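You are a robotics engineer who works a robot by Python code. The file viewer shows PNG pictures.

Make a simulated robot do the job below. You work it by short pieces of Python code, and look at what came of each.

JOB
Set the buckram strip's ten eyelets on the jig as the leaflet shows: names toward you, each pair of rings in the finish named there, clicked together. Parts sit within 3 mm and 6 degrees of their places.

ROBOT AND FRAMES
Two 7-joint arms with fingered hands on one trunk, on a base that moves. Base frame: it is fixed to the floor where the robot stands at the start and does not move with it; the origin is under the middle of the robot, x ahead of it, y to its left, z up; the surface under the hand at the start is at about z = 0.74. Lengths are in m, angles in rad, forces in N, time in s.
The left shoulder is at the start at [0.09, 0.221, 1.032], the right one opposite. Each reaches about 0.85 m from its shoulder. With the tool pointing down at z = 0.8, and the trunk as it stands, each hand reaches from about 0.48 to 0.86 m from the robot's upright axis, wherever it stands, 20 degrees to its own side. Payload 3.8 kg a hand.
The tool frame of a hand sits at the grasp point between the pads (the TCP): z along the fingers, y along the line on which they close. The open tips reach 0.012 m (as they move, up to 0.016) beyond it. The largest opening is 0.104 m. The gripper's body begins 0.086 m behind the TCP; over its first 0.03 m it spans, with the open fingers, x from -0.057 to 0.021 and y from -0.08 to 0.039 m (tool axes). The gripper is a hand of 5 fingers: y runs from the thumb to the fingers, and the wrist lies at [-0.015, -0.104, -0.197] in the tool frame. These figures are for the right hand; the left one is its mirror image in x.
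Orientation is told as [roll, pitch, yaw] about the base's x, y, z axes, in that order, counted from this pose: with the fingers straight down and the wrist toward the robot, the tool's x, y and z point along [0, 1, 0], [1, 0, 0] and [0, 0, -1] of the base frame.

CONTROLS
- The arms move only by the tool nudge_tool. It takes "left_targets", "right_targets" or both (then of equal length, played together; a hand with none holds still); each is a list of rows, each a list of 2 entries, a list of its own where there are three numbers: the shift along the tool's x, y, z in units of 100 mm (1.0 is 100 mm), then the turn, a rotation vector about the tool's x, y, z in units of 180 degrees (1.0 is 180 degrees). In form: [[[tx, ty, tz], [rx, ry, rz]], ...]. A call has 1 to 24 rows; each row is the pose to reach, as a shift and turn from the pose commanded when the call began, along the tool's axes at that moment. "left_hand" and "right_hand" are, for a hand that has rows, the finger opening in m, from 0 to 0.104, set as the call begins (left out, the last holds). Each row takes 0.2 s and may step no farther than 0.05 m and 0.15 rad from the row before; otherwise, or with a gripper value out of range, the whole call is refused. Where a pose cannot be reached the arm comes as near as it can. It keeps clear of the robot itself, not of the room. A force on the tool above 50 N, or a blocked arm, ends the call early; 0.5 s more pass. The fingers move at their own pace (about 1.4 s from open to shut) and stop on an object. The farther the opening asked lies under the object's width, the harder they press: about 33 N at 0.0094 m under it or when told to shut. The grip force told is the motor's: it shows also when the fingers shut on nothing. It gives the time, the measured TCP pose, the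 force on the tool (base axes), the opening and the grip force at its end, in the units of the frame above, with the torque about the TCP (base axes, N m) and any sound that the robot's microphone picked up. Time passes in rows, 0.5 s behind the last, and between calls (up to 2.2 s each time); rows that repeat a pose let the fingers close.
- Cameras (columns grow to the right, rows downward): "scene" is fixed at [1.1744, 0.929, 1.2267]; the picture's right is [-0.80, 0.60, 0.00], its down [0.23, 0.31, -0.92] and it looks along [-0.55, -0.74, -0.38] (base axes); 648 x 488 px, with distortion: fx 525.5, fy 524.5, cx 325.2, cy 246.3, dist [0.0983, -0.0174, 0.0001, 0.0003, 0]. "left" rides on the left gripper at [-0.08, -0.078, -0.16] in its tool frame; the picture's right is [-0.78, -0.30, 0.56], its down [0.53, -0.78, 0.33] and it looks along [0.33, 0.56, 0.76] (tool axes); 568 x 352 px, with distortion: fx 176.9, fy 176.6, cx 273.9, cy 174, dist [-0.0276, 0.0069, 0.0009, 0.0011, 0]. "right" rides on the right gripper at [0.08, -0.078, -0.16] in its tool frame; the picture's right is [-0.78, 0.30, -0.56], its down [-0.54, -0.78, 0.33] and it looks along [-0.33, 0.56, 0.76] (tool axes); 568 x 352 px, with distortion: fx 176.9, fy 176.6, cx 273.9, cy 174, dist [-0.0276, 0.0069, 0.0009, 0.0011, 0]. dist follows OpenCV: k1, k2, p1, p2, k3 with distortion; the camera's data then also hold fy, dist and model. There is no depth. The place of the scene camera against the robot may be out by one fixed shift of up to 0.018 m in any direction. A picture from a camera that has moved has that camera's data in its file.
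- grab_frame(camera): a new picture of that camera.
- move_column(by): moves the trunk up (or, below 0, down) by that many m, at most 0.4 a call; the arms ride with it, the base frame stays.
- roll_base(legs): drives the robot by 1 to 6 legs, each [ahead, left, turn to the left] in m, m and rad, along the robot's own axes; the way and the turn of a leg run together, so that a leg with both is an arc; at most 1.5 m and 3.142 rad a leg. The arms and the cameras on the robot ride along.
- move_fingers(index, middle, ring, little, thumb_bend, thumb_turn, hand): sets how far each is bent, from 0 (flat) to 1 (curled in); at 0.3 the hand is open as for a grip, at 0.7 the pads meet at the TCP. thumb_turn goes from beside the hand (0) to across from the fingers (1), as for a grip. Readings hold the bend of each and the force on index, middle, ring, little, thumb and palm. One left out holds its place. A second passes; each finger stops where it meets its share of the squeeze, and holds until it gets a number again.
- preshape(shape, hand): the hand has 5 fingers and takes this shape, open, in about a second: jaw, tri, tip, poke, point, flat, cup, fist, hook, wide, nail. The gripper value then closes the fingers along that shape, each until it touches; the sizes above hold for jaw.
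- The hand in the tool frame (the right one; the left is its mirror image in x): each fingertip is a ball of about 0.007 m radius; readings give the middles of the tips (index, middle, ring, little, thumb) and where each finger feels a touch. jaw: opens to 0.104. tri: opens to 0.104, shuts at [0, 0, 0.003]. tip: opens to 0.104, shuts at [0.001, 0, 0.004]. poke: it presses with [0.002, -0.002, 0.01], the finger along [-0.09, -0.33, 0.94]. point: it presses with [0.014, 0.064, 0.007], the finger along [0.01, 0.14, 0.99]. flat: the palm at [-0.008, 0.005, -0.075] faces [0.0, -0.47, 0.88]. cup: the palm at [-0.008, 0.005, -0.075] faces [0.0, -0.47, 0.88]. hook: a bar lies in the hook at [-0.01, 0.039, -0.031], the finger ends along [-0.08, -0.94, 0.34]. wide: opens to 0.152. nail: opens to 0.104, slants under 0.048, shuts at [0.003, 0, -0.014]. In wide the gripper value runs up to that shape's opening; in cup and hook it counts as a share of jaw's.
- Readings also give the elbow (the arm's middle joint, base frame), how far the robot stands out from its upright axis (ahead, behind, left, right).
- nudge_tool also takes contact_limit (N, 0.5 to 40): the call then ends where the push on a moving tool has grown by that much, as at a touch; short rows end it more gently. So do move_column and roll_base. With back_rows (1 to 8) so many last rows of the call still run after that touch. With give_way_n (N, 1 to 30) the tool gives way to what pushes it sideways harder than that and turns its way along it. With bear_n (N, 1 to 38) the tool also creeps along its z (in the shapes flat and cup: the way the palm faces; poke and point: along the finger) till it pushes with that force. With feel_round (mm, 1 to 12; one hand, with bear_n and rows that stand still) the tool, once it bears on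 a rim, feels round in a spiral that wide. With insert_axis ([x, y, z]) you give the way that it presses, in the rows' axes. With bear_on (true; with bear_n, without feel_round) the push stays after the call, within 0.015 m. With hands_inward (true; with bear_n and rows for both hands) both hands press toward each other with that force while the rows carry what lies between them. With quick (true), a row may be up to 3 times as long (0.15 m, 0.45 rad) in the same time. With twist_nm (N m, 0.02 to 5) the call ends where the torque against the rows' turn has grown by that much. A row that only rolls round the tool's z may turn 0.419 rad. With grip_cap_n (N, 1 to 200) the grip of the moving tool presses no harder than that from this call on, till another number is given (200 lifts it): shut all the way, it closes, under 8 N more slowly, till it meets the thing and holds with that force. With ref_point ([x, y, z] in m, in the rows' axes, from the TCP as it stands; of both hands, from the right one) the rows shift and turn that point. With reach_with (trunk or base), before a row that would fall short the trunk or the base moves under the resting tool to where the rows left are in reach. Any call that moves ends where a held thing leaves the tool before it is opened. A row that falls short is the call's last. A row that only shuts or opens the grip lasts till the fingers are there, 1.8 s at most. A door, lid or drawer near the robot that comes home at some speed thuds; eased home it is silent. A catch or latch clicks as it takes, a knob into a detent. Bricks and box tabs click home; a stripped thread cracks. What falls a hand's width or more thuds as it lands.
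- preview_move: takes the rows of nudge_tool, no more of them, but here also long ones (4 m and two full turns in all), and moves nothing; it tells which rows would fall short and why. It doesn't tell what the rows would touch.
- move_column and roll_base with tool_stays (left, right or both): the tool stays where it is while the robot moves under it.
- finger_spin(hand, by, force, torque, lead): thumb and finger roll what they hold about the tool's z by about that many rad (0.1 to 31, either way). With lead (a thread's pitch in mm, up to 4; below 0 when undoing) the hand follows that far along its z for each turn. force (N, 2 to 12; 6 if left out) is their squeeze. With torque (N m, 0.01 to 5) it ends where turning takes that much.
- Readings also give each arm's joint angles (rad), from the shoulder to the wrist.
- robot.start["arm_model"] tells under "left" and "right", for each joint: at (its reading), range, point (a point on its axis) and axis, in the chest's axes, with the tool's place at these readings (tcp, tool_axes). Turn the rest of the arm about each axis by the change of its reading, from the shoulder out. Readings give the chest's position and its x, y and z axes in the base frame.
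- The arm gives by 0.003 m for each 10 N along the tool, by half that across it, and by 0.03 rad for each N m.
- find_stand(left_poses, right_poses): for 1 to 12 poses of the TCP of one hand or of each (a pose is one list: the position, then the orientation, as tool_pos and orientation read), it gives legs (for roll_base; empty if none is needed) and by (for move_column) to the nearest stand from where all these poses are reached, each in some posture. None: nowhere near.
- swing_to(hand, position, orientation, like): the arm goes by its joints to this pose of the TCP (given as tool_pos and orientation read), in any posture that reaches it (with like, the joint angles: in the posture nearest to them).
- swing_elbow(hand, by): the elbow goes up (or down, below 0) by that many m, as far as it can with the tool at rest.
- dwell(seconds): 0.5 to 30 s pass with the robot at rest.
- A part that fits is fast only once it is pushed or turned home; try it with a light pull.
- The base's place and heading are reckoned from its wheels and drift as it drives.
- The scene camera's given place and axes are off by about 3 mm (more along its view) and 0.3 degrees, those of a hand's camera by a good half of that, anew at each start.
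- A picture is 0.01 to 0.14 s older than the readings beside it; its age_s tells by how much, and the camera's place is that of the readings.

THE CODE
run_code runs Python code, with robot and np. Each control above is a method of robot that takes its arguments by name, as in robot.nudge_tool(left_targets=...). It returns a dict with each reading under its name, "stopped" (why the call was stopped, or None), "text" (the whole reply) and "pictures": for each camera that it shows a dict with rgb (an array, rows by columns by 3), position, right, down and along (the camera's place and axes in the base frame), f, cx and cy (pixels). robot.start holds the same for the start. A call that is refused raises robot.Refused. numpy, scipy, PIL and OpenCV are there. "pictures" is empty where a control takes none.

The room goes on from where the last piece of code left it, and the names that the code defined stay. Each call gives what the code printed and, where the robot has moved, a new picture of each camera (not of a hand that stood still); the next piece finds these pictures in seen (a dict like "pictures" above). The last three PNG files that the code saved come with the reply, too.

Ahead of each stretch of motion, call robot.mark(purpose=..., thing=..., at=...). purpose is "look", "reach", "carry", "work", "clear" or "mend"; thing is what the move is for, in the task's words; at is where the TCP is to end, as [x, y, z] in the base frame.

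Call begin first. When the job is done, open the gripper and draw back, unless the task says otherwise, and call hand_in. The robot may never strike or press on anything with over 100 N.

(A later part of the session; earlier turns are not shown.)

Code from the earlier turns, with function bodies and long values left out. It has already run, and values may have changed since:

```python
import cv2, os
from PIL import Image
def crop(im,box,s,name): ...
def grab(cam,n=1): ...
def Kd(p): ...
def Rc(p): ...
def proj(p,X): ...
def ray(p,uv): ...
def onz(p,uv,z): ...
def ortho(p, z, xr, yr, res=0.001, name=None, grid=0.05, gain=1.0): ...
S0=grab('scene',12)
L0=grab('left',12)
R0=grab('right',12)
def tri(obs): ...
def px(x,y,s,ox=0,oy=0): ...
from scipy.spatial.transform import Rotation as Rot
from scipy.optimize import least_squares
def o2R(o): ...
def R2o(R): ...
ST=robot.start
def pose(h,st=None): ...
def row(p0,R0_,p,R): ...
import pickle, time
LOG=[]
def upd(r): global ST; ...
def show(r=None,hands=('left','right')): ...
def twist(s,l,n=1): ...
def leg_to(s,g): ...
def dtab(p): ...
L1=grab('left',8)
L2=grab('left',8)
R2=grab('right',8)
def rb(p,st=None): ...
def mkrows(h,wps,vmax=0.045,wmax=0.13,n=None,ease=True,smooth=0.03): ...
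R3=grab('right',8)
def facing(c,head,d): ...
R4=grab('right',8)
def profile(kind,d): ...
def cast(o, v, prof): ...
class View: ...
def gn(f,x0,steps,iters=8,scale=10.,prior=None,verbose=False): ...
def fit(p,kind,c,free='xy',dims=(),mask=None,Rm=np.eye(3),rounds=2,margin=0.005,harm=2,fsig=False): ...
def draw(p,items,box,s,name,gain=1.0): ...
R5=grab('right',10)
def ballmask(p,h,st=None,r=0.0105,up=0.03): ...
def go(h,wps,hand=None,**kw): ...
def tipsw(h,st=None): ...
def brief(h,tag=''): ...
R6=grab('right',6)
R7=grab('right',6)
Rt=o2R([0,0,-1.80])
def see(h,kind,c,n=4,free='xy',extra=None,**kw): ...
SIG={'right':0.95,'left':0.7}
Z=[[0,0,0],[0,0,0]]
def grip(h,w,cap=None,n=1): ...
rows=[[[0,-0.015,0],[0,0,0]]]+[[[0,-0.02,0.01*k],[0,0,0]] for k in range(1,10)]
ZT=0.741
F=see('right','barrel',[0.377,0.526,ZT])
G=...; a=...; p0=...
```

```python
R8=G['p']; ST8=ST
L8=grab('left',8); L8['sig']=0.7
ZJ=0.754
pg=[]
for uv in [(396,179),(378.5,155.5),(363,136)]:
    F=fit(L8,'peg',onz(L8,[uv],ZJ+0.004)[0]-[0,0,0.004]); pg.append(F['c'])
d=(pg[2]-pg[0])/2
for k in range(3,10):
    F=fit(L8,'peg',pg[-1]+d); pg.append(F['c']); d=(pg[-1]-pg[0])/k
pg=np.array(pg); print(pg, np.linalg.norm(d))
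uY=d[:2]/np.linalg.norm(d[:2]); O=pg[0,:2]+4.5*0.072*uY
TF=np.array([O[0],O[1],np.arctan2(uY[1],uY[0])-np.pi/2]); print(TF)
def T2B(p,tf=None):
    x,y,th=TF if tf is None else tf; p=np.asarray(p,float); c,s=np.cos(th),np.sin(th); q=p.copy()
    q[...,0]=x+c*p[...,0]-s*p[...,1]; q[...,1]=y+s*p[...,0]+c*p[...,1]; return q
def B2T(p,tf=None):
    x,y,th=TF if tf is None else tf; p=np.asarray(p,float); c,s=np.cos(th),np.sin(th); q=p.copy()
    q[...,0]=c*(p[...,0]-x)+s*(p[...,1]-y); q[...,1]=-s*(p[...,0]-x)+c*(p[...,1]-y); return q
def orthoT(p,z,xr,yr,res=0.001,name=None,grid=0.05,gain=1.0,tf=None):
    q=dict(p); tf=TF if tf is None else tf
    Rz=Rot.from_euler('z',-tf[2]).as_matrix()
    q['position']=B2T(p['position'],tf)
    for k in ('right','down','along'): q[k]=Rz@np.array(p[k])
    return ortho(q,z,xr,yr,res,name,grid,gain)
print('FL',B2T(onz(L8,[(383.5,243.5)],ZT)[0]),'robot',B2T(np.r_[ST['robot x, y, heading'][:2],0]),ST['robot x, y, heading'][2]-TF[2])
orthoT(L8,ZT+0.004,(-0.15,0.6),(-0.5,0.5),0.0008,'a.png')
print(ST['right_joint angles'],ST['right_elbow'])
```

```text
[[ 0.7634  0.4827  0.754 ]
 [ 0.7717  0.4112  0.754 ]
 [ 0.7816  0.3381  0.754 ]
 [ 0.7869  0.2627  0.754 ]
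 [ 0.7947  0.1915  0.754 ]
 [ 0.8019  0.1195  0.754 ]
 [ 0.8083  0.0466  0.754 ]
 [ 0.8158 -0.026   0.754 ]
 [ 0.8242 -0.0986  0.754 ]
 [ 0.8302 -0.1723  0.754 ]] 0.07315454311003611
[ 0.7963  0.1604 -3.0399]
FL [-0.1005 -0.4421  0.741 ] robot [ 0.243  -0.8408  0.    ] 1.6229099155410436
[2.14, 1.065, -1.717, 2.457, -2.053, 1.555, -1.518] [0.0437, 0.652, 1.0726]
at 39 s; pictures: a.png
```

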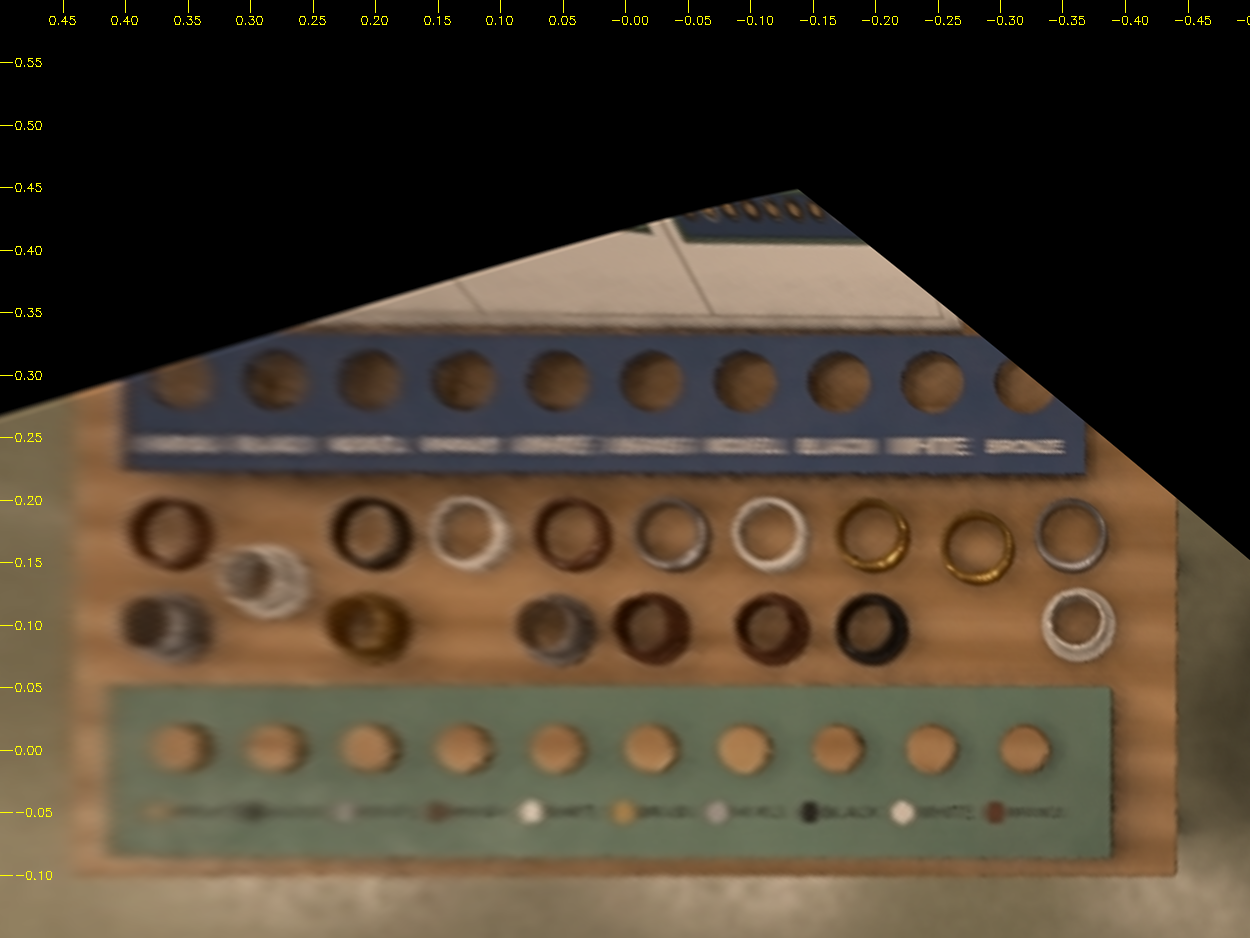

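```python
def standT(x,y,th): 
    q=T2B([x,y,0]); return (q[0],q[1],TF[2]+th)
s=ST['robot x, y, heading']; legs=[]
for g in (standT(-0.10,-0.82,np.pi/2),standT(-0.48,-0.44,-0.03),standT(-0.49,0.0,-0.03)):
    l=leg_to(s,g); pts=twist(s,l,4); print(np.round(l,3),np.round([B2T([q[0],q[1],0])[:2] for q in pts],2).tolist()); s=pts[-1]; legs.append(l)
r=upd(robot.roll_base(legs=legs)); show()
L9=grab('left',8); R9=grab('right',8); L9['sig']=0.7; R9['sig']=0.95
print('robot in T',B2T(np.r_[ST['robot x, y, heading'][:2],0]),(ST['robot x, y, heading'][2]-TF[2]+np.pi)%(2*np.pi)-np.pi)
orthoT(L9,ZT+0.004,(-0.15,0.6),(-0.5,0.5),0.0008,'a.png')
```

```text
[ 0.03   0.342 -0.052] [[0.16, -0.84], [0.07, -0.83], [-0.01, -0.83], [-0.1, -0.82]]
[-0.009  0.599 -1.601] [[-0.25, -0.79], [-0.37, -0.71], [-0.45, -0.59], [-0.48, -0.44]]
[-0.023  0.44   0.   ] [[-0.48, -0.33], [-0.49, -0.22], [-0.49, -0.11], [-0.49, -0.0]]
t 48.2 stopped None base [1.308, 0.2173, -3.015]
  left [0.8952, -0.2206, 1.0745] [0.002, -0.001, -3.013] F [0.2, -0.6, 0.7] gap 0.1036 grip 0.1 elbow [1.1961, -0.3031, 1.0166] q [1.386, 1.299, -0.227, 1.923, 1.415, -1.876, 0.421]
  right [0.8434, 0.3146, 0.8657] [0.003, 0.004, 3.044] F [-0.1, -0.1, -0.4] gap 0.0396 grip 10.2 elbow [1.001, 0.6433, 1.0719] q [2.14, 1.065, -1.717, 2.457, -2.053, 1.555, -1.518]
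robot in T [-0.5148 -0.0047  0.    ] 0.024909915541043492
at 48 s; pictures: scene, right, left, a.png
```

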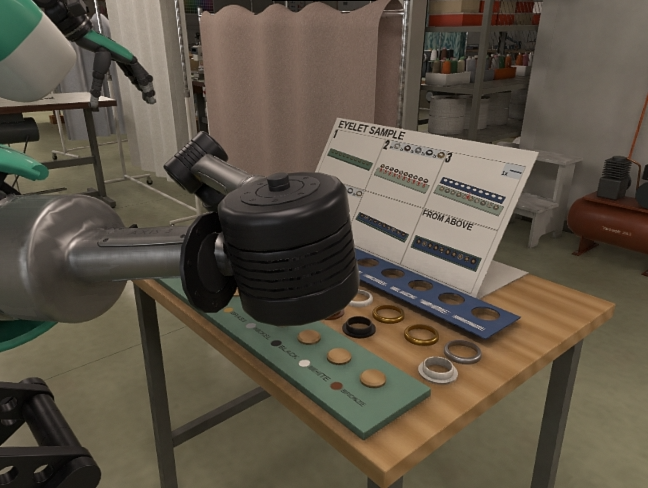

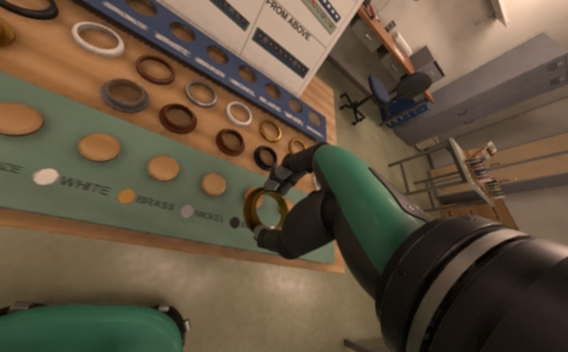

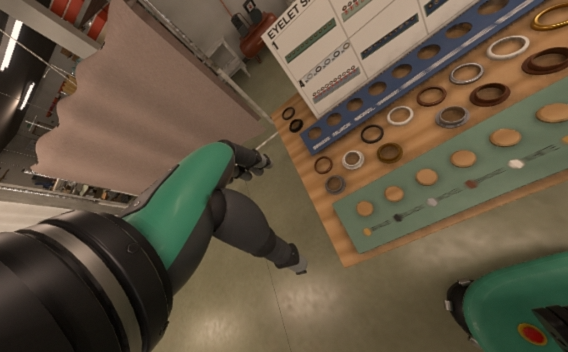

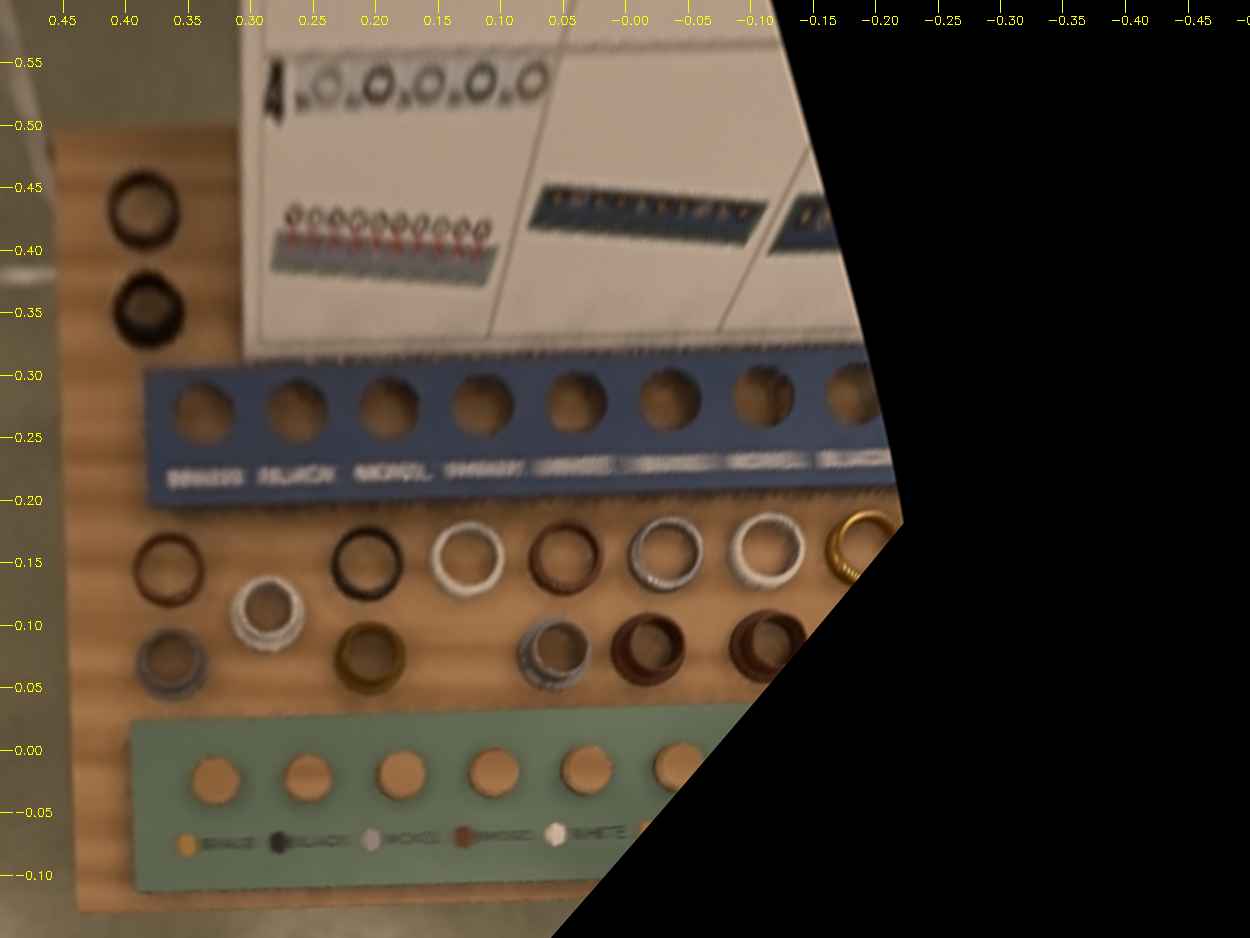

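```python
POLY=np.array([(276,158),(298,147),(325,140),(372,162),(432,214),(600,236),(600,360),(376,360),(372,297),(335,243),(272,273),(240,280),(236,255),(268,233),(298,193),(312,187),(298,187),(278,178)])
POLYC=np.array([(282,160),(298,147),(325,140),(372,162),(432,214),(600,236),(600,360),(376,360),(372,297),(335,243),(285,263),(255,252),(255,232),(277,226),(283,212),(292,202),(305,191),(300,183),(285,180)])
def handmask(p,h,st=None):
    st=st or ST
    P_=(POLY if st[h+'_finger_gap']>0.08 else POLYC).astype(float).copy()
    if h=='left': P_[:,0]=547.8-P_[:,0]
    m=np.zeros(p['rgb'].shape[:2],np.uint8); cv2.fillPoly(m,[np.round(P_).astype(np.int32)],1)
    return (m>0)|ballmask(p,h,st,r=0.0095)
def stfor(p,h):
    best=None
    for st in [robot.start]+LOG:
        p0,R_=pose(h,st); e=np.linalg.norm(p0+R_@np.array([0.08 if h=='right' else -0.08,-0.078,-0.16])-p['position'])
        if best is None or e<best[0]: best=(e,st)
    return best[1]
PITCH=0.072
def pegT(k): return np.array([0,(5.5-k)*PITCH,ZJ])   # k=1..10 from the robot's left
FE={}
for k in range(1,11):
    FE['p%d'%k]=('peg',pegT(k)); FE['s%d'%k]=('disc',pegT(k)+[-0.050,0.0225,0]); FE['h%d'%k]=('hole',pegT(k)+[0.288,0.003,0.004])
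for n,(x,y) in dict(b_nickelL=(0.095,0.356),b_whiteL=(0.133,0.277),b_brassL=(0.095,0.198),b_nickelM=(0.095,0.052),b_bronzeM=(0.095,-0.022),b_bronzeR=(0.095,-0.117),b_blackR=(0.095,-0.195),b_whiteR=(0.098,-0.361),b_blackL=(0.372,0.365)).items(): FE[n]=('barrel',np.array([x,y,ZT]))
for n,(x,y) in dict(c_bronzeL=(0.170,0.355),c_blackL=(0.170,0.197),c_whiteL=(0.170,0.120),c_bronzeM=(0.170,0.040),c_nickelM=(0.170,-0.038),c_whiteR=(0.170,-0.117),c_brassM=(0.170,-0.198),c_brassR=(0.160,-0.280),c_nickelR=(0.170,-0.357),c_blackF=(0.452,0.367)).items(): FE[n]=('cap',np.array([x,y,ZT]))
PICS={'L0':(L0,'left',0),'R0':(R0,'right',0),'L1':(L1,'left',0),'S0':(S0,'scene',0),'L2':(L2,'left',1),'R2':(R2,'right',1),'R3':(R3,'right',1),
      'L8':(L8,'left',2),'R4':(R4,'right',2),'R5':(R5,'right',2),'R8':(R8,'right',2),'L9':(L9,'left',3),'R9':(R9,'right',3)}
SIG['scene']=0.5
def tf_from(p,uvs,names):
    B=np.array([onz(p,[uv],FE[n][1][2]+0.005)[0][:2] for uv,n in zip(uvs,names)]); Tt=np.array([FE[n][1][:2] for n in names])
    return least_squares(lambda x:(T2B(np.c_[Tt,np.zeros(len(Tt))],x)[:,:2]-B).ravel(),TF).x
TFS={0:tf_from(R0,[(61,45.5),(268,168)],['p10','p2']),1:tf_from(R2,[(153.5,17.5),(281,143.5)],['p10','p2']),2:TF.copy(),3:tf_from(L9,[(365,208),(507,138)],['p1','p5'])}
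print(TFS)
def over(n):
    p,h,s=PICS[n]; im=draw(p,[(k,T2B(c,TFS[s])) for k,c in FE.values()],(0,0,568,352),1.3,None)
    return im
Image.fromarray(np.vstack([np.hstack([over('L0'),over('R0')]),np.hstack([over('L2'),over('R3')]),np.hstack([over('L9'),over('R9')])])).save('a.png')
```

```text
{0: array([ 0.7676,  0.1552, -3.0582]), 1: array([ 0.771 ,  0.1492, -3.0711]), 2: array([ 0.7963,  0.1604, -3.0399]), 3: array([ 0.8181,  0.1609, -3.0192])}
at 48 s; pictures: a.png
```

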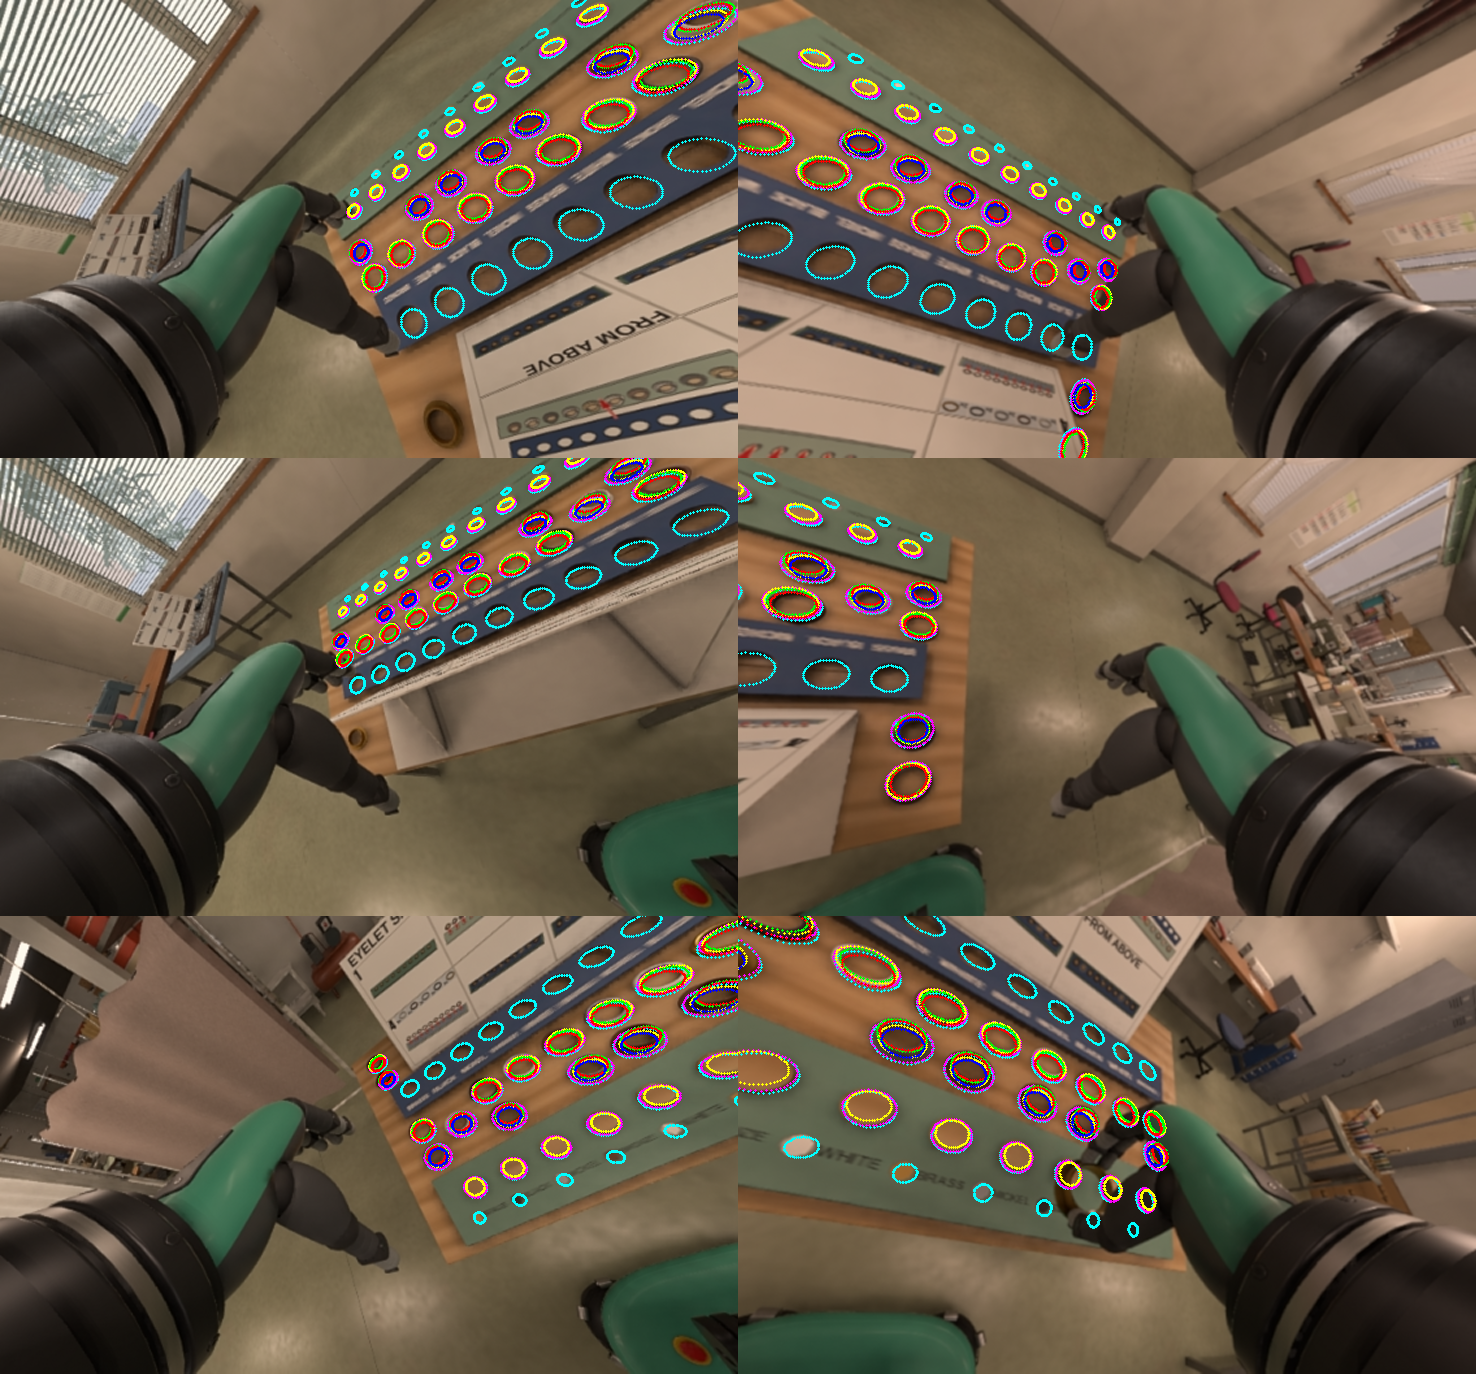

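```python
print(os.cpu_count())
OBS={}
def heldmask(p,h,st):
    p0,R_=pose(h,st); a=np.linspace(0,2*np.pi,30)
    pts=np.vstack([np.c_[0.034*np.cos(a),0.034*np.sin(a),np.full(30,z)] for z in (0,0.017)])@R_.T+p0
    m=np.zeros(p['rgb'].shape[:2],np.uint8); cv2.fillConvexPoly(m,cv2.convexHull(np.round(proj(p,pts)).astype(np.int32)),1); return m>0
def observe(n,names,cam=None):
    p,h,s=PICS[n]; p['sig']=SIG[h]; m=None
    if h!='scene':
        st=stfor(p,h); m=handmask(p,h,st)
        if st[h+'_finger_force']>3: m=m|heldmask(p,h,st)
    q=cam(n) if cam else p
    for fn in names:
        kind,c=FE[fn]; c=T2B(c,TFS[s]); uv=proj(q,c); H,W=p['rgb'].shape[:2]
        if not(25<uv[0]<W-25 and 12<uv[1]<H-12): continue
        if n in('R0','R2','L2') and fn in('b_blackL','c_blackF'): continue
        V=View(q,kind,c,mask=m,margin=0.003)
        if not V.ok or V.frac<0.93: continue
        F=fit(q,kind,c,mask=m,margin=0.004 if kind!='disc' else 0.0035,harm=1,rounds=3)
        if F is None or F['frac']<0.9: continue
        OBS[(n,fn)]=(proj(q,F['c']),F['e'],F['c'][2])
t=time.time()
names=['p%d'%k for k in range(1,11)]+['h%d'%k for k in range(1,11)]+['s%d'%k for k in (2,5,8,9)]
for n in PICS:
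    observe(n,names); print(n,len(OBS),round(time.time()-t))
    if time.time()-t>100: break
```

```text
2
L0 18 7
R0 35 12
L1 56 18
S0 80 29
L2 98 33
R2 117 36
R3 123 38
L8 142 41
R4 150 44
R5 154 47
R8 162 50
L9 176 53
R9 186 56
at 48 s; pictures: none, as the robot has not moved
```

```python
CAL={h:np.zeros(6) for h in ('left','right','scene')}
def corr(p,h,extra=None,cal=None):
    x=(cal or CAL)[h]+(0 if extra is None else extra); q=dict(p); R_=Rc(p)
    q['position']=np.array(p['position'])+R_.T@x[:3]; R2_=Rot.from_rotvec(x[3:]).as_matrix()@R_
    q['right'],q['down'],q['along']=R2_; q['sig']=SIG[h]; return q
GEO=dict(pitch=0.072,zj=0.754,zp=0.754,sx=-0.05,sy=0.0225,hx=0.288,hy=0.0,hth=0.0,zs=0.758,zt=0.741)
def feat(fn,g,free):
    if fn in free: return np.r_[free[fn],g['zt']]
    k=int(fn[1:]); y=(5.5-k)*g['pitch']
    if fn[0]=='p': return np.array([0,y,g['zp']])
    if fn[0]=='s': return np.array([g['sx'],y+g['sy'],g['zj']])
    return np.array([g['hx']-y*np.sin(g['hth']),g['hy']+y*np.cos(g['hth']),g['zs']])
def BA(verbose=True,zprior=None):
    global CAL,TFS,GEO,PEX
    pics=sorted({k[0] for k in OBS}); stands=sorted({PICS[n][2] for n in pics}); gk=list(GEO); fr=sorted({k[1] for k in OBS if '_' in k[1]})
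    def un(x):
        i=0; cal={}
        for h in ('left','right','scene'): cal[h]=x[i:i+6]; i+=6
        tfs={}
        for s in stands: tfs[s]=x[i:i+3]; i+=3
        g=dict(zip(gk,x[i:i+len(gk)])); i+=len(gk); free={}
        for f_ in fr: free[f_]=x[i:i+2]; i+=2
        ex={}
        for n in pics: ex[n]=x[i:i+6]; i+=6
        return cal,tfs,g,free,ex
    by={n:[k[1] for k in OBS if k[0]==n] for n in pics}
    def f(x,detail=False):
        cal,tfs,g,free,ex=un(x); out=[]; det={}
        for n in pics:
            p,h,s=PICS[n]; q=corr(p,h,ex[n],cal)
            X=T2B(np.array([feat(fn,g,free) for fn in by[n]]),tfs[s]); e=proj(q,X)-np.array([OBS[(n,fn)][0] for fn in by[n]]); det[n]=e
            e=e/0.2; w=np.sqrt(1+(e**2).sum(1,keepdims=True)/4)**-0.75
            out.append((e*w).ravel()); out.append(ex[n]/np.array([0.0006]*3+[0.0015]*3)*(10 if h=='scene' else 1))
        for h in ('left','right'): out.append(cal[h]/np.array([0.002]*3+[0.003]*3))
        out.append(cal['scene']/np.array([0.012]*3+[0.006]*3))
        out.append([(g['zp']-g['zj'])/0.002,(g['zt']-0.741)/(zprior or 0.02)])
        return det if detail else np.concatenate(out)
    x0=np.concatenate([CAL[h] for h in ('left','right','scene')]+[TFS[s] for s in stands]+[[GEO[k] for k in gk]]+[FE[f_][1][:2] for f_ in fr]+[np.zeros(6)]*len(pics))
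    S=least_squares(f,x0,x_scale=0.001,max_nfev=25)
    cal,tfs,g,free,ex=un(S.x); CAL=cal; TFS.update(tfs); GEO=g; PEX=ex
    sd=un(np.sqrt(np.diag(np.linalg.inv(S.jac.T@S.jac))))
    for fn in FE:
        if fn in free or '_' not in fn: FE[fn]=(FE[fn][0],feat(fn,g,free))
    if verbose:
        for h in cal: print(h,cal[h]*1000,'sd',sd[0][h]*1000)
        print({k:(round(float(v),4),round(float(sd[2][k]),4)) for k,v in g.items()}); print(tfs)
        for n,e in f(S.x,True).items(): print(n,len(e),'rms',np.sqrt((e**2).mean()).round(2),'med',np.median(np.abs(e)).round(2),(ex[n]*1000).round(1))
t=time.time(); BA(); print(time.time()-t)
```

```text
left [-0.2709  4.4308  1.392  -0.2107 -2.2158  0.5987] sd [1.4019 1.2413 1.3584 1.4235 1.2809 1.5689]
right [ 1.5716 -0.718  -0.7537  1.1391  3.0124 -2.3388] sd [1.2045 1.1735 1.327  1.3553 1.3912 1.5981]
scene [  6.1968 -20.8888 -18.0381  21.8503  -2.9749 -13.8109] sd [2.9752 2.3993 3.3755 1.5134 2.2002 1.3588]
{'pitch': (0.0719, 0.0002), 'zj': (0.7549, 0.0018), 'zp': (0.755, 0.0018), 'sx': (-0.0492, 0.0003), 'sy': (0.0239, 0.0002), 'hx': (0.2824, 0.0007), 'hy': (0.0001, 0.0003), 'hth': (0.0, 0.0008), 'zs': (0.7602, 0.0018), 'zt': (0.741, 0.02)}
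{0: array([ 0.7669,  0.1565, -3.0613]), 1: array([ 0.771 ,  0.1475, -3.0724]), 2: array([ 0.7991,  0.1654, -3.0387]), 3: array([ 0.818 ,  0.1584, -3.0107])}
L0 18 rms 0.5 med 0.21 [-0.3 -0.2 -0.1 -0.4 -0.   0.4]
L1 21 rms 1.21 med 0.29 [ 0.3 -0.1  0.3 -0.  -0.3  0.7]
L2 18 rms 1.19 med 0.17 [-0.1  0.3 -0.2 -1.3  0.5  0.1]
L8 19 rms 0.38 med 0.25 [-0.1  0.6 -0.1  1.9  0.4  0. ]
L9 14 rms 0.48 med 0.22 [ 0.2 -0.3  0.3 -0.2 -1.1 -1. ]
R0 17 rms 2.33 med 0.31 [-0.3  0.4  0.1  0.7  1.4  0.3]
R2 19 rms 0.31 med 0.14 [ 0.5  0.2  0.1  2.1 -0.7  0.7]
R3 6 rms 0.4 med 0.12 [-0.5 -0.2 -0.1 -0.   1.3  0. ]
R4 8 rms 0.14 med 0.09 [ 0.3 -0.  -0.2 -0.7 -0.4 -1.6]
R5 4 rms 0.15 med 0.07 [ 0.3 -0.3  0.3  0.1 -0.7 -0.5]
R8 8 rms 2.55 med 0.12 [ 0.1 -0.3 -0.1 -0.5 -0.4 -0.9]
R9 10 rms 0.47 med 0.22 [-0.3  0.2 -0.2 -1.5  0.2  1.3]
S0 24 rms 1.97 med 0.36 [ 0. -0. -0.  0. -0. -0.]
11.687977075576782
at 48 s; pictures: none, as the robot has not moved
```

```python
def camof(n): return corr(PICS[n][0],PICS[n][1],PEX.get(n))
def prune(th=0.9):
    for (n,fn),(uv,e,z) in list(OBS.items()):
        d=np.linalg.norm(proj(camof(n),T2B(FE[fn][1],TFS[PICS[n][2]]))-uv)
        if d>th: del OBS[(n,fn)]
for k in [k for k in OBS if k[0]=='S0' and k[1][0]=='h']: del OBS[k]
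BA(False); prune(1.0)
t=time.time()
rn=[n for n in FE if '_' in n]
for n in ('L1','R3','L8','L9','R9','R8','R2'):
    observe(n,rn,camof); print(n,len(OBS),round(time.time()-t))
```

```text
L1 159 10
R3 166 16
L8 183 25
L9 196 32
R9 205 41
R8 215 52
R2 231 58
at 48 s; pictures: none, as the robot has not moved
```

```python
BA(False); prune(0.8); BA()
for n in rn: print(n,FE[n][1])
```

```text
left [ 0.6247  3.434   0.9737 -0.5194 -0.4558 -1.2531] sd [1.3887 1.2256 1.3443 1.3822 1.1949 1.5641]
right [ 1.1994 -0.697  -1.5075  1.5483  1.2625 -3.1427] sd [1.1869 1.1484 1.3106 1.3093 1.2432 1.5625]
scene [ 7.5966 -4.2902 -6.9424  2.06    2.3903  4.4988] sd [4.0001 4.533  5.8083 4.3427 3.849  4.2272]
{'pitch': (0.0719, 0.0002), 'zj': (0.7566, 0.0018), 'zp': (0.7562, 0.0018), 'sx': (-0.049, 0.0003), 'sy': (0.0238, 0.0002), 'hx': (0.2824, 0.0007), 'hy': (-0.0008, 0.0003), 'hth': (-0.0017, 0.0009), 'zs': (0.7603, 0.0018), 'zt': (0.7426, 0.0018)}
{0: array([ 0.7672,  0.1556, -3.0615]), 1: array([ 0.7717,  0.1469, -3.0717]), 2: array([ 0.799 ,  0.1648, -3.0384]), 3: array([ 0.8184,  0.1585, -3.009 ])}
L0 13 rms 0.23 med 0.12 [-0.6  0.  -0.2 -0.8  0.2 -0.1]
L1 27 rms 0.18 med 0.14 [ 0.4 -0.2  0.4  0.1  0.   0.4]
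L2 14 rms 0.3 med 0.15 [-0.3  0.2 -0.2 -0.4  0.3  0.4]
L8 32 rms 0.23 med 0.17 [ 0.1  0.6 -0.1  0.9  0.8 -0.4]
L9 25 rms 0.29 med 0.15 [ 0.4 -0.2  0.2  0.1 -1.4 -0.6]
R0 14 rms 0.34 med 0.29 [-0.1  0.3 -0.1  0.3  0.9  0.1]
R2 33 rms 0.22 med 0.11 [ 0.6  0.3  0.1  1.7 -1.   0.4]
R3 11 rms 0.12 med 0.07 [-0.3 -0.2 -0.3 -1.   1.2 -0.7]
R4 8 rms 0.14 med 0.1 [ 0.3  0.  -0.2 -0.4 -0.2 -1.4]
R5 4 rms 0.15 med 0.08 [ 0.2 -0.3  0.5  0.3 -0.7 -0.2]
R8 12 rms 0.17 med 0.11 [-0.2 -0.4 -0.1 -0.1 -0.4  0. ]
R9 16 rms 0.25 med 0.12 [-0.4  0.1 -0.  -0.4  0.6  1.1]
S0 6 rms 0.23 med 0.08 [ 0. -0. -0.  0.  0.  0.]
b_nickelL [0.0975 0.3556 0.7426]
b_whiteL [0.1353 0.2782 0.7426]
b_brassL [0.0979 0.1975 0.7426]
b_nickelM [0.0961 0.0508 0.7426]
b_bronzeM [ 0.0973 -0.0239  0.7426]
b_bronzeR [ 0.0967 -0.1184  0.7426]
b_blackR [ 0.0964 -0.1977  0.7426]
b_whiteR [ 0.0997 -0.3626  0.7426]
b_blackL [0.3713 0.3636 0.7426]
c_bronzeL [0.1725 0.3551 0.7426]
c_blackL [0.1728 0.1974 0.7426]
c_whiteL [0.1726 0.1188 0.7426]
c_bronzeM [0.1724 0.0394 0.7426]
c_nickelM [ 0.1711 -0.0377  0.7426]
c_whiteR [ 0.1718 -0.1189  0.7426]
c_brassM [ 0.1714 -0.1986  0.7426]
c_brassR [ 0.1615 -0.2824  0.7426]
c_nickelR [ 0.1714 -0.3569  0.7426]
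c_blackF [0.4577 0.3667 0.7426]
at 48 s; pictures: none, as the robot has not moved
```

```python
BA(zprior=0.0003)
TF=TFS[3].copy(); ZJ=GEO['zj']; ZS=GEO['zs']
print('robot in T',B2T(np.r_[ST['robot x, y, heading'][:2],0]),ST['robot x, y, heading'][2]-TF[2])
FLIP=np.diag([1.,-1,-1])
def fitheld(p,h,st,kind,t0,tilt=True,zfree=True,mask=None,tsd=0.06,margin=0.0035):
    """p corrected picture. returns centre of the ring's underside in the tool frame and tilt"""
    p0,R_=pose(h,st); m=handmask(p,h,st) if mask is None else mask
    x=np.r_[t0,0,0]
    def un(x): return p0+R_@x[:3], R_@Rot.from_rotvec([x[3],x[4],0]).as_matrix()@FLIP
    fr=[0,1]+([2] if zfree else [])+([3,4] if tilt else [])
    for k in range(2):
        c,Rm=un(x); V=View(p,kind,c,Rm,mask=m,margin=margin)
        def f(y):
            xx=x.copy(); xx[fr]=y; return V.res(*un(xx))
        y,e=gn(f,x[fr],np.array([0.0003,0.0003,0.0005,0.015,0.015])[fr]); x[fr]=y
    c,Rm=un(x); return dict(t=x[:3],tilt=x[3:],e=e,c=c,Rm=Rm,m=m)
ims=[]
for p,st in ((R8,ST8),(R9,ST)):
    q=corr(p,'right')
    for tl,zf in ((False,False),(True,False),(True,True)):
        G=fitheld(q,'right',st,'barrel',[-0.001,0.0,0.0134],tl,zf); print(G['t'],G['tilt'],round(G['e'],2))
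    im=draw(q,[('barrel',G['c'],None,G['Rm'])],(220,165,305,255),8,None,1.6)
    cs_,_=cv2.findContours(cv2.resize(G['m'][165:255,220:305].astype(np.uint8),None,fx=8,fy=8,interpolation=0),0,1); cv2.drawContours(im,cs_,-1,(255,255,255),1); ims.append(im)
Image.fromarray(np.hstack(ims)).save('a.png')
for p in (R6,R7):
    q=corr(p,'right'); st=stfor(p,'right'); F=fit(q,'barrel',[0.378,0.519,ZT],mask=handmask(q,'right',st),dims=('Rf','ri','ro','H')); print(F)
```

```text
left [ 0.7845  3.7683  1.8039 -0.4597 -0.4193 -1.3366] sd [1.372  1.1603 0.9181 1.381  1.1939 1.562 ]
right [ 0.7186 -0.5092 -0.6252  1.5547  1.2717 -3.1652] sd [1.0393 1.1271 0.8197 1.3099 1.2437 1.5624]
scene [ 7.4704 -2.919  -7.9817  2.1711  2.485   4.3141] sd [4.0008 4.2651 5.7053 4.3398 3.8465 4.2224]
{'pitch': (0.072, 0.0001), 'zj': (0.7551, 0.0006), 'zp': (0.7547, 0.0004), 'sx': (-0.0491, 0.0002), 'sy': (0.0239, 0.0002), 'hx': (0.2828, 0.0006), 'hy': (-0.0008, 0.0003), 'hth': (-0.0017, 0.0009), 'zs': (0.7588, 0.0003), 'zt': (0.741, 0.0003)}
{0: array([ 0.7678,  0.1557, -3.0616]), 1: array([ 0.7725,  0.1473, -3.0718]), 2: array([ 0.7994,  0.1641, -3.0384]), 3: array([ 0.8181,  0.1585, -3.009 ])}
L0 13 rms 0.23 med 0.12 [-0.5  0.  -0.1 -0.8  0.2 -0.1]
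L1 27 rms 0.18 med 0.14 [ 0.4 -0.2  0.4  0.1  0.   0.4]
L2 14 rms 0.3 med 0.15 [-0.3  0.2 -0.2 -0.3  0.3  0.4]
L8 32 rms 0.23 med 0.16 [ 0.1  0.6 -0.1  0.8  0.9 -0.4]
L9 25 rms 0.29 med 0.15 [ 0.4 -0.2  0.2  0.1 -1.4 -0.6]
R0 14 rms 0.34 med 0.29 [-0.1  0.3 -0.1  0.3  0.9  0. ]
R2 33 rms 0.22 med 0.11 [ 0.5  0.3  0.   1.6 -1.   0.3]
R3 11 rms 0.12 med 0.07 [-0.2 -0.2 -0.3 -1.1  1.2 -0.8]
R4 8 rms 0.14 med 0.09 [ 0.3  0.  -0.2 -0.5 -0.2 -1.5]
R5 4 rms 0.16 med 0.09 [ 0.2 -0.2  0.6  0.4 -0.7 -0.1]
R8 12 rms 0.17 med 0.12 [-0.2 -0.3 -0.  -0.  -0.4  0.1]
R9 16 rms 0.25 med 0.13 [-0.5  0.1  0.  -0.3  0.6  1.2]
S0 6 rms 0.23 med 0.08 [ 0. -0. -0.  0.  0.  0.]
robot in T [-0.4934  0.0064  0.    ] -0.005968461392333868
[-0.0024 -0.0017  0.0134] [0. 0.] 3.59
[-0.0025 -0.0016  0.0134] [-0.0024 -0.0224] 3.6
[-0.0007 -0.0043  0.0087] [ 0.0154 -0.0126] 4.04
[-0.0009  0.0006  0.0134] [0. 0.] 7.48
[-0.0012  0.0012  0.0134] [-0.0188 -0.0214] 7.41
[ 0.0044 -0.005   0.0004] [0.0868 0.0409] 6.65
{'c': array([0.3788, 0.5197, 0.741 ]), 'd': {'Rf': np.float64(0.029099086082486892), 'tf': 0.0028, 'ro': np.float64(0.021220708550125436), 'ri': np.float64(0.01892200665578367), 'H': np.float64(0.02016355989734784)}, 'e': 3.637604685432793, 'frac': np.float64(1.0285277360325684), 'sig': 0.95}
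{'c': array([0.3783, 0.5202, 0.741 ]), 'd': {'Rf': np.float64(0.029111652857082938), 'tf': 0.0028, 'ro': np.float64(0.021586440231403003), 'ri': np.float64(0.018092935637290385), 'H': np.float64(0.019825429569927777)}, 'e': 3.22190754582075, 'frac': np.float64(0.9850860808348589), 'sig': 0.95}
at 48 s; pictures: a.png
```

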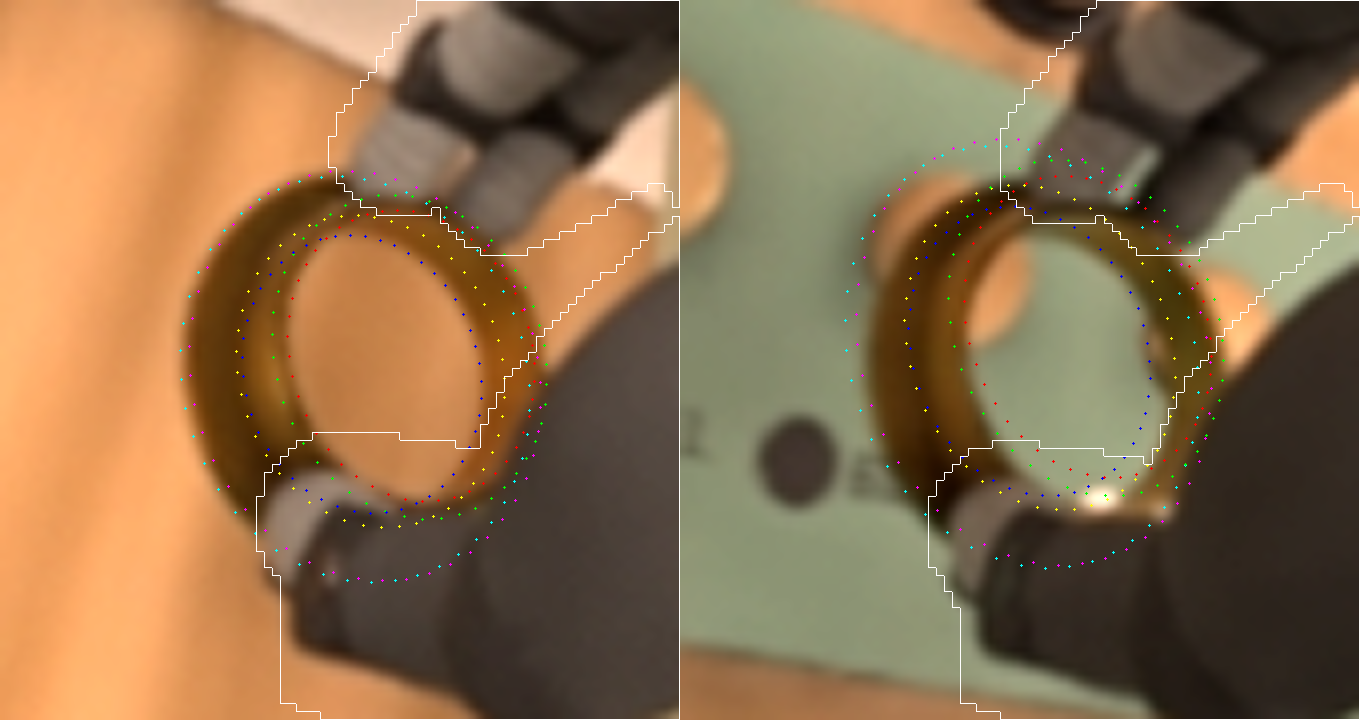

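```python
def RT(yaw=0.,roll=0.,pitch=0.): return Rot.from_euler('z',TF[2]).as_matrix()@o2R([roll,pitch,yaw])
def go2(W,hand={},vmax=0.042,wmax=0.13,n=None,ease=True,check=True,**kw):
    n=n or max(mkrows(h,w,vmax,wmax,'count',ease) for h,w in W.items())
    a={h+'_targets':mkrows(h,w,vmax,wmax,n,ease) for h,w in W.items()}
    if check:
        pv=robot.preview_move(**a)['text']
        if not pv.startswith('every row is in reach'): raise RuntimeError(pv)
    for h,w in hand.items(): a[h+'_hand']=float(w)
    r=upd(robot.nudge_tool(**a,**kw))
    if r['stopped']: print('STOP:',r['stopped'])
    return r
def shot(h,n=4):
    p=corr(grab(h,n),h); p['st']=ST; p['m']=handmask(p,h); p['h']=h; return p
def mark(purpose,thing,at): robot.mark(purpose=purpose,thing=thing,at=[round(float(v),4) for v in at])
def peg(k): return T2B([0,(5.5-k)*PITCH,ZJ])
def tcp_for(c,Rt,t): return np.asarray(c)-Rt@np.asarray(t)
HELD={'right':np.array([-0.0024,-0.001,0.0135])}
def localfix(p,ks,bare,verbose=True):
    """offset of the jig (seen - expected) from the swatches and bare pegs near the hand"""
    h=p['h']; m=p['m']
    if p['st'][h+'_finger_force']>3: m=m|heldmask(p,h,p['st'])
    ds=[]; its=[]
    for fn in ['s%d'%k for k in ks]+['p%d'%k for k in ks if k in bare]:
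        if fn not in FE: continue
        kind,c=FE[fn]; c=T2B(c); V=View(p,kind,c,mask=m,margin=0.0035)
        if not V.ok or V.frac<0.85: continue
        F=fit(p,kind,c,mask=m,margin=0.0035,harm=1,rounds=3); ds.append(F['c']-c); its.append((kind,F['c']))
        if verbose: print('   ',fn,((F['c']-c)*1000).round(1),round(F['e'],1))
    return (np.median(ds,0) if ds else None),its
cL=T2B(FE['b_brassL'][1]); 
hov=tcp_for(peg(6)+[0,0,0.017],RT(0.05),HELD['right'])
mark('carry','brass barrel ring, to the sixth peg (BRASS)',hov-[0,0,0.017])
upd(robot.preshape(shape='tri',hand='left'))
go2({'right':[(hov+[0,0,0.025],RT(0.05)),(hov,RT(0.05))],'left':[(cL+[0,0,0.12],RT(0)),(cL+[0,0,0.06],RT(0))]},hand={'left':0.054}); show()
pr=shot('right'); d,its=localfix(pr,(4,5,6,7),range(1,11)); print(d)
p0,R_=pose('right')
a=draw(pr,its+[('peg',peg(6)+d)],(100,110,330,300),4,None,1.3)
pl=shot('left'); F=fit(pl,'barrel',cL,mask=pl['m']); print(F['c']-cL,F['e'],ST['left_fingertips'])
b=draw(pl,[('barrel',F['c'])],(230,110,380,300),4,None,1.3)
Image.fromarray(np.hstack([a,b])).save('a.png')
```

```text
t 52.2 stopped None base [1.308, 0.2174, -3.015]
  left [0.7496, -0.0501, 0.8003] [0.0, -0.001, -3.013] F [0.4, 0.7, 0.8] gap 0.0528 grip 0.1 elbow [1.1079, -0.2401, 0.903] q [1.119, 0.866, -0.785, 1.965, 0.726, -1.445, 0.806]
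  right [0.8142, 0.1915, 0.7866] [-0.002, -0.002, -2.955] F [1.0, 0.4, -0.8] gap 0.0397 grip 10.3 elbow [0.9276, 0.5469, 1.0497] q [1.974, 0.656, -1.817, 2.168, -2.262, 1.339, -1.55]
    s4 [-0.8  0.3  0. ] 3.1
    s5 [-0.5  0.5  0. ] 3.8
    s6 [-0.3  0.1  0. ] 2.7
    s7 [-0.1  0.2  0. ] 2.6
    p4 [-0.7 -0.1  0. ] 2.6
    p5 [-0.4  0.3  0. ] 3.3
[-0.0005  0.0002  0.    ]
[-0.0003 -0.0003  0.    ] 3.0475282840344216 [[-0.0083, 0.0344, 0.0043], [0.0091, 0.0325, 0.0032], [0.0249, -0.0065, -0.0552], [0.037, -0.0074, -0.0609], [0.0002, -0.0351, 0.0023]]
at 52 s; pictures: scene, right, left, a.png
```

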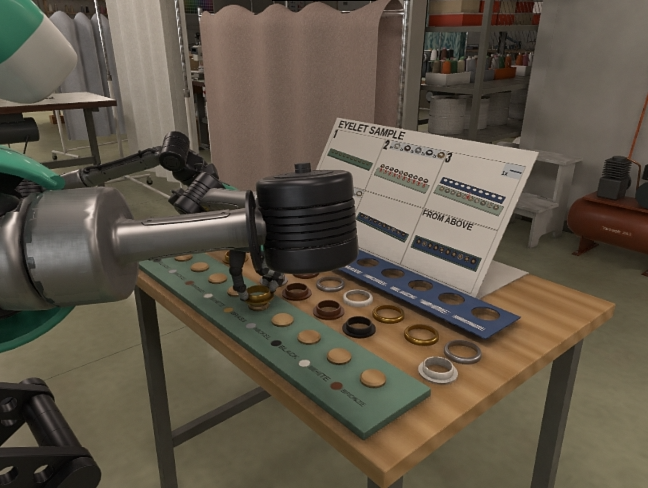

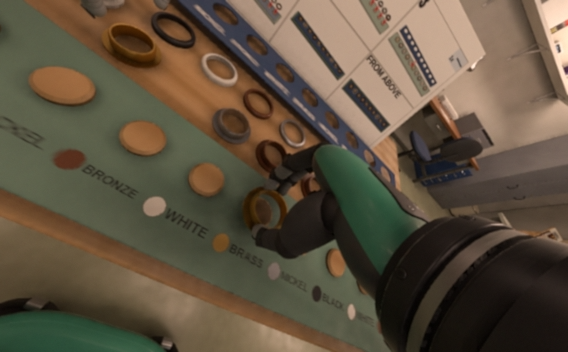

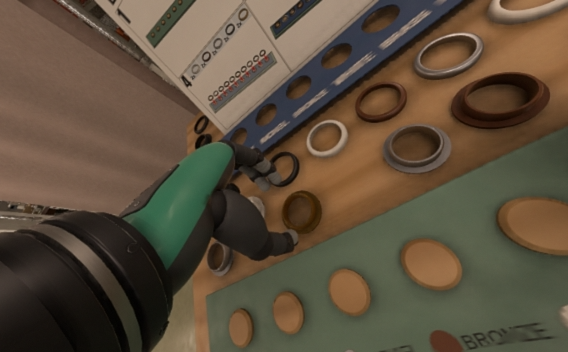

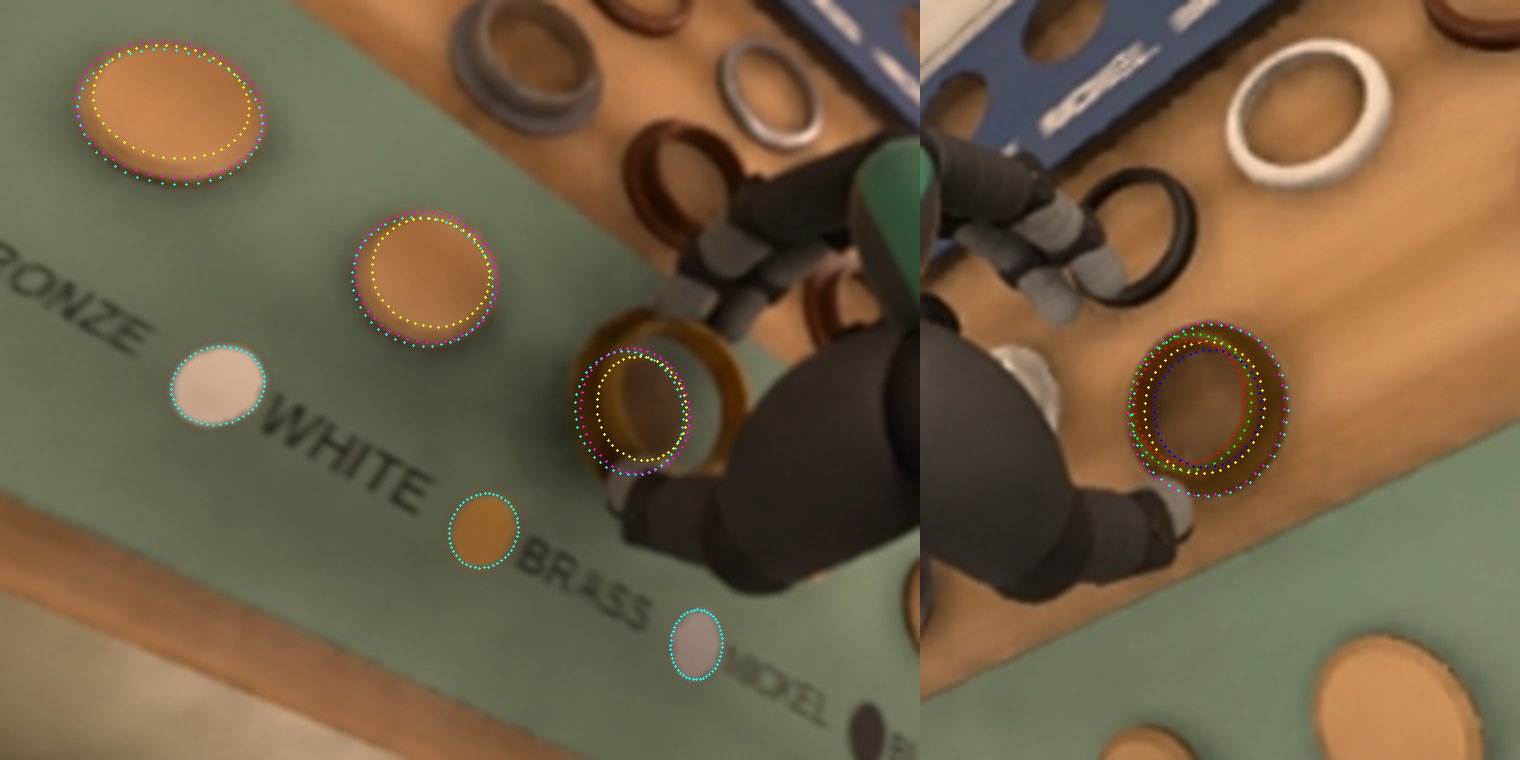

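```python
def rows_pts(h,pts,Rt):
    p0,R_=pose(h); return [row(p0,R_,p,Rt) for p in pts]
Rt=RT(0.05); seat=tcp_for(peg(6)+d,Rt,HELD['right'])
pts=[seat+[0,0,z] for z in (0.014,0.010,0.0075,0.0055,0.0035,0.002,0.0005,-0.001,-0.002)]
r=upd(robot.nudge_tool(right_targets=rows_pts('right',pts,Rt),contact_limit=3)); brief('right'); print('off seat',(pose('right')[0]-seat)*1000)
pr=shot('right'); draw(pr,[('barrel',peg(6)+d)],(200,150,320,280),7,'a.png',1.5)
```

```text
t 54.7 right [0.812, 0.1923, 0.7686] [-0.002, -0.003, -2.966] F [-0.3, -0.3, 1.6] gap 0.0394 grip 10.0 ff [5.3, 4.4, 0.0, 0.0, 10.3, 0.0]
    | right_touch: [[0.0048, 0.0256, 0.0099], [-0.0041, 0.0275, 0.0112], -, -, [-0.0009, -0.0229, 0.0037]]
    | right joints allow a turn about the tool's z of: [5.061, -0.873]
    | stopped in row 9 (right hand): the force on the tool changed by as much as was asked; the commanded pose now lies on the row's line, as far along as the tool got
off seat [-0.333   0.4603  0.0326]
at 55 s; pictures: scene, right, a.png
```

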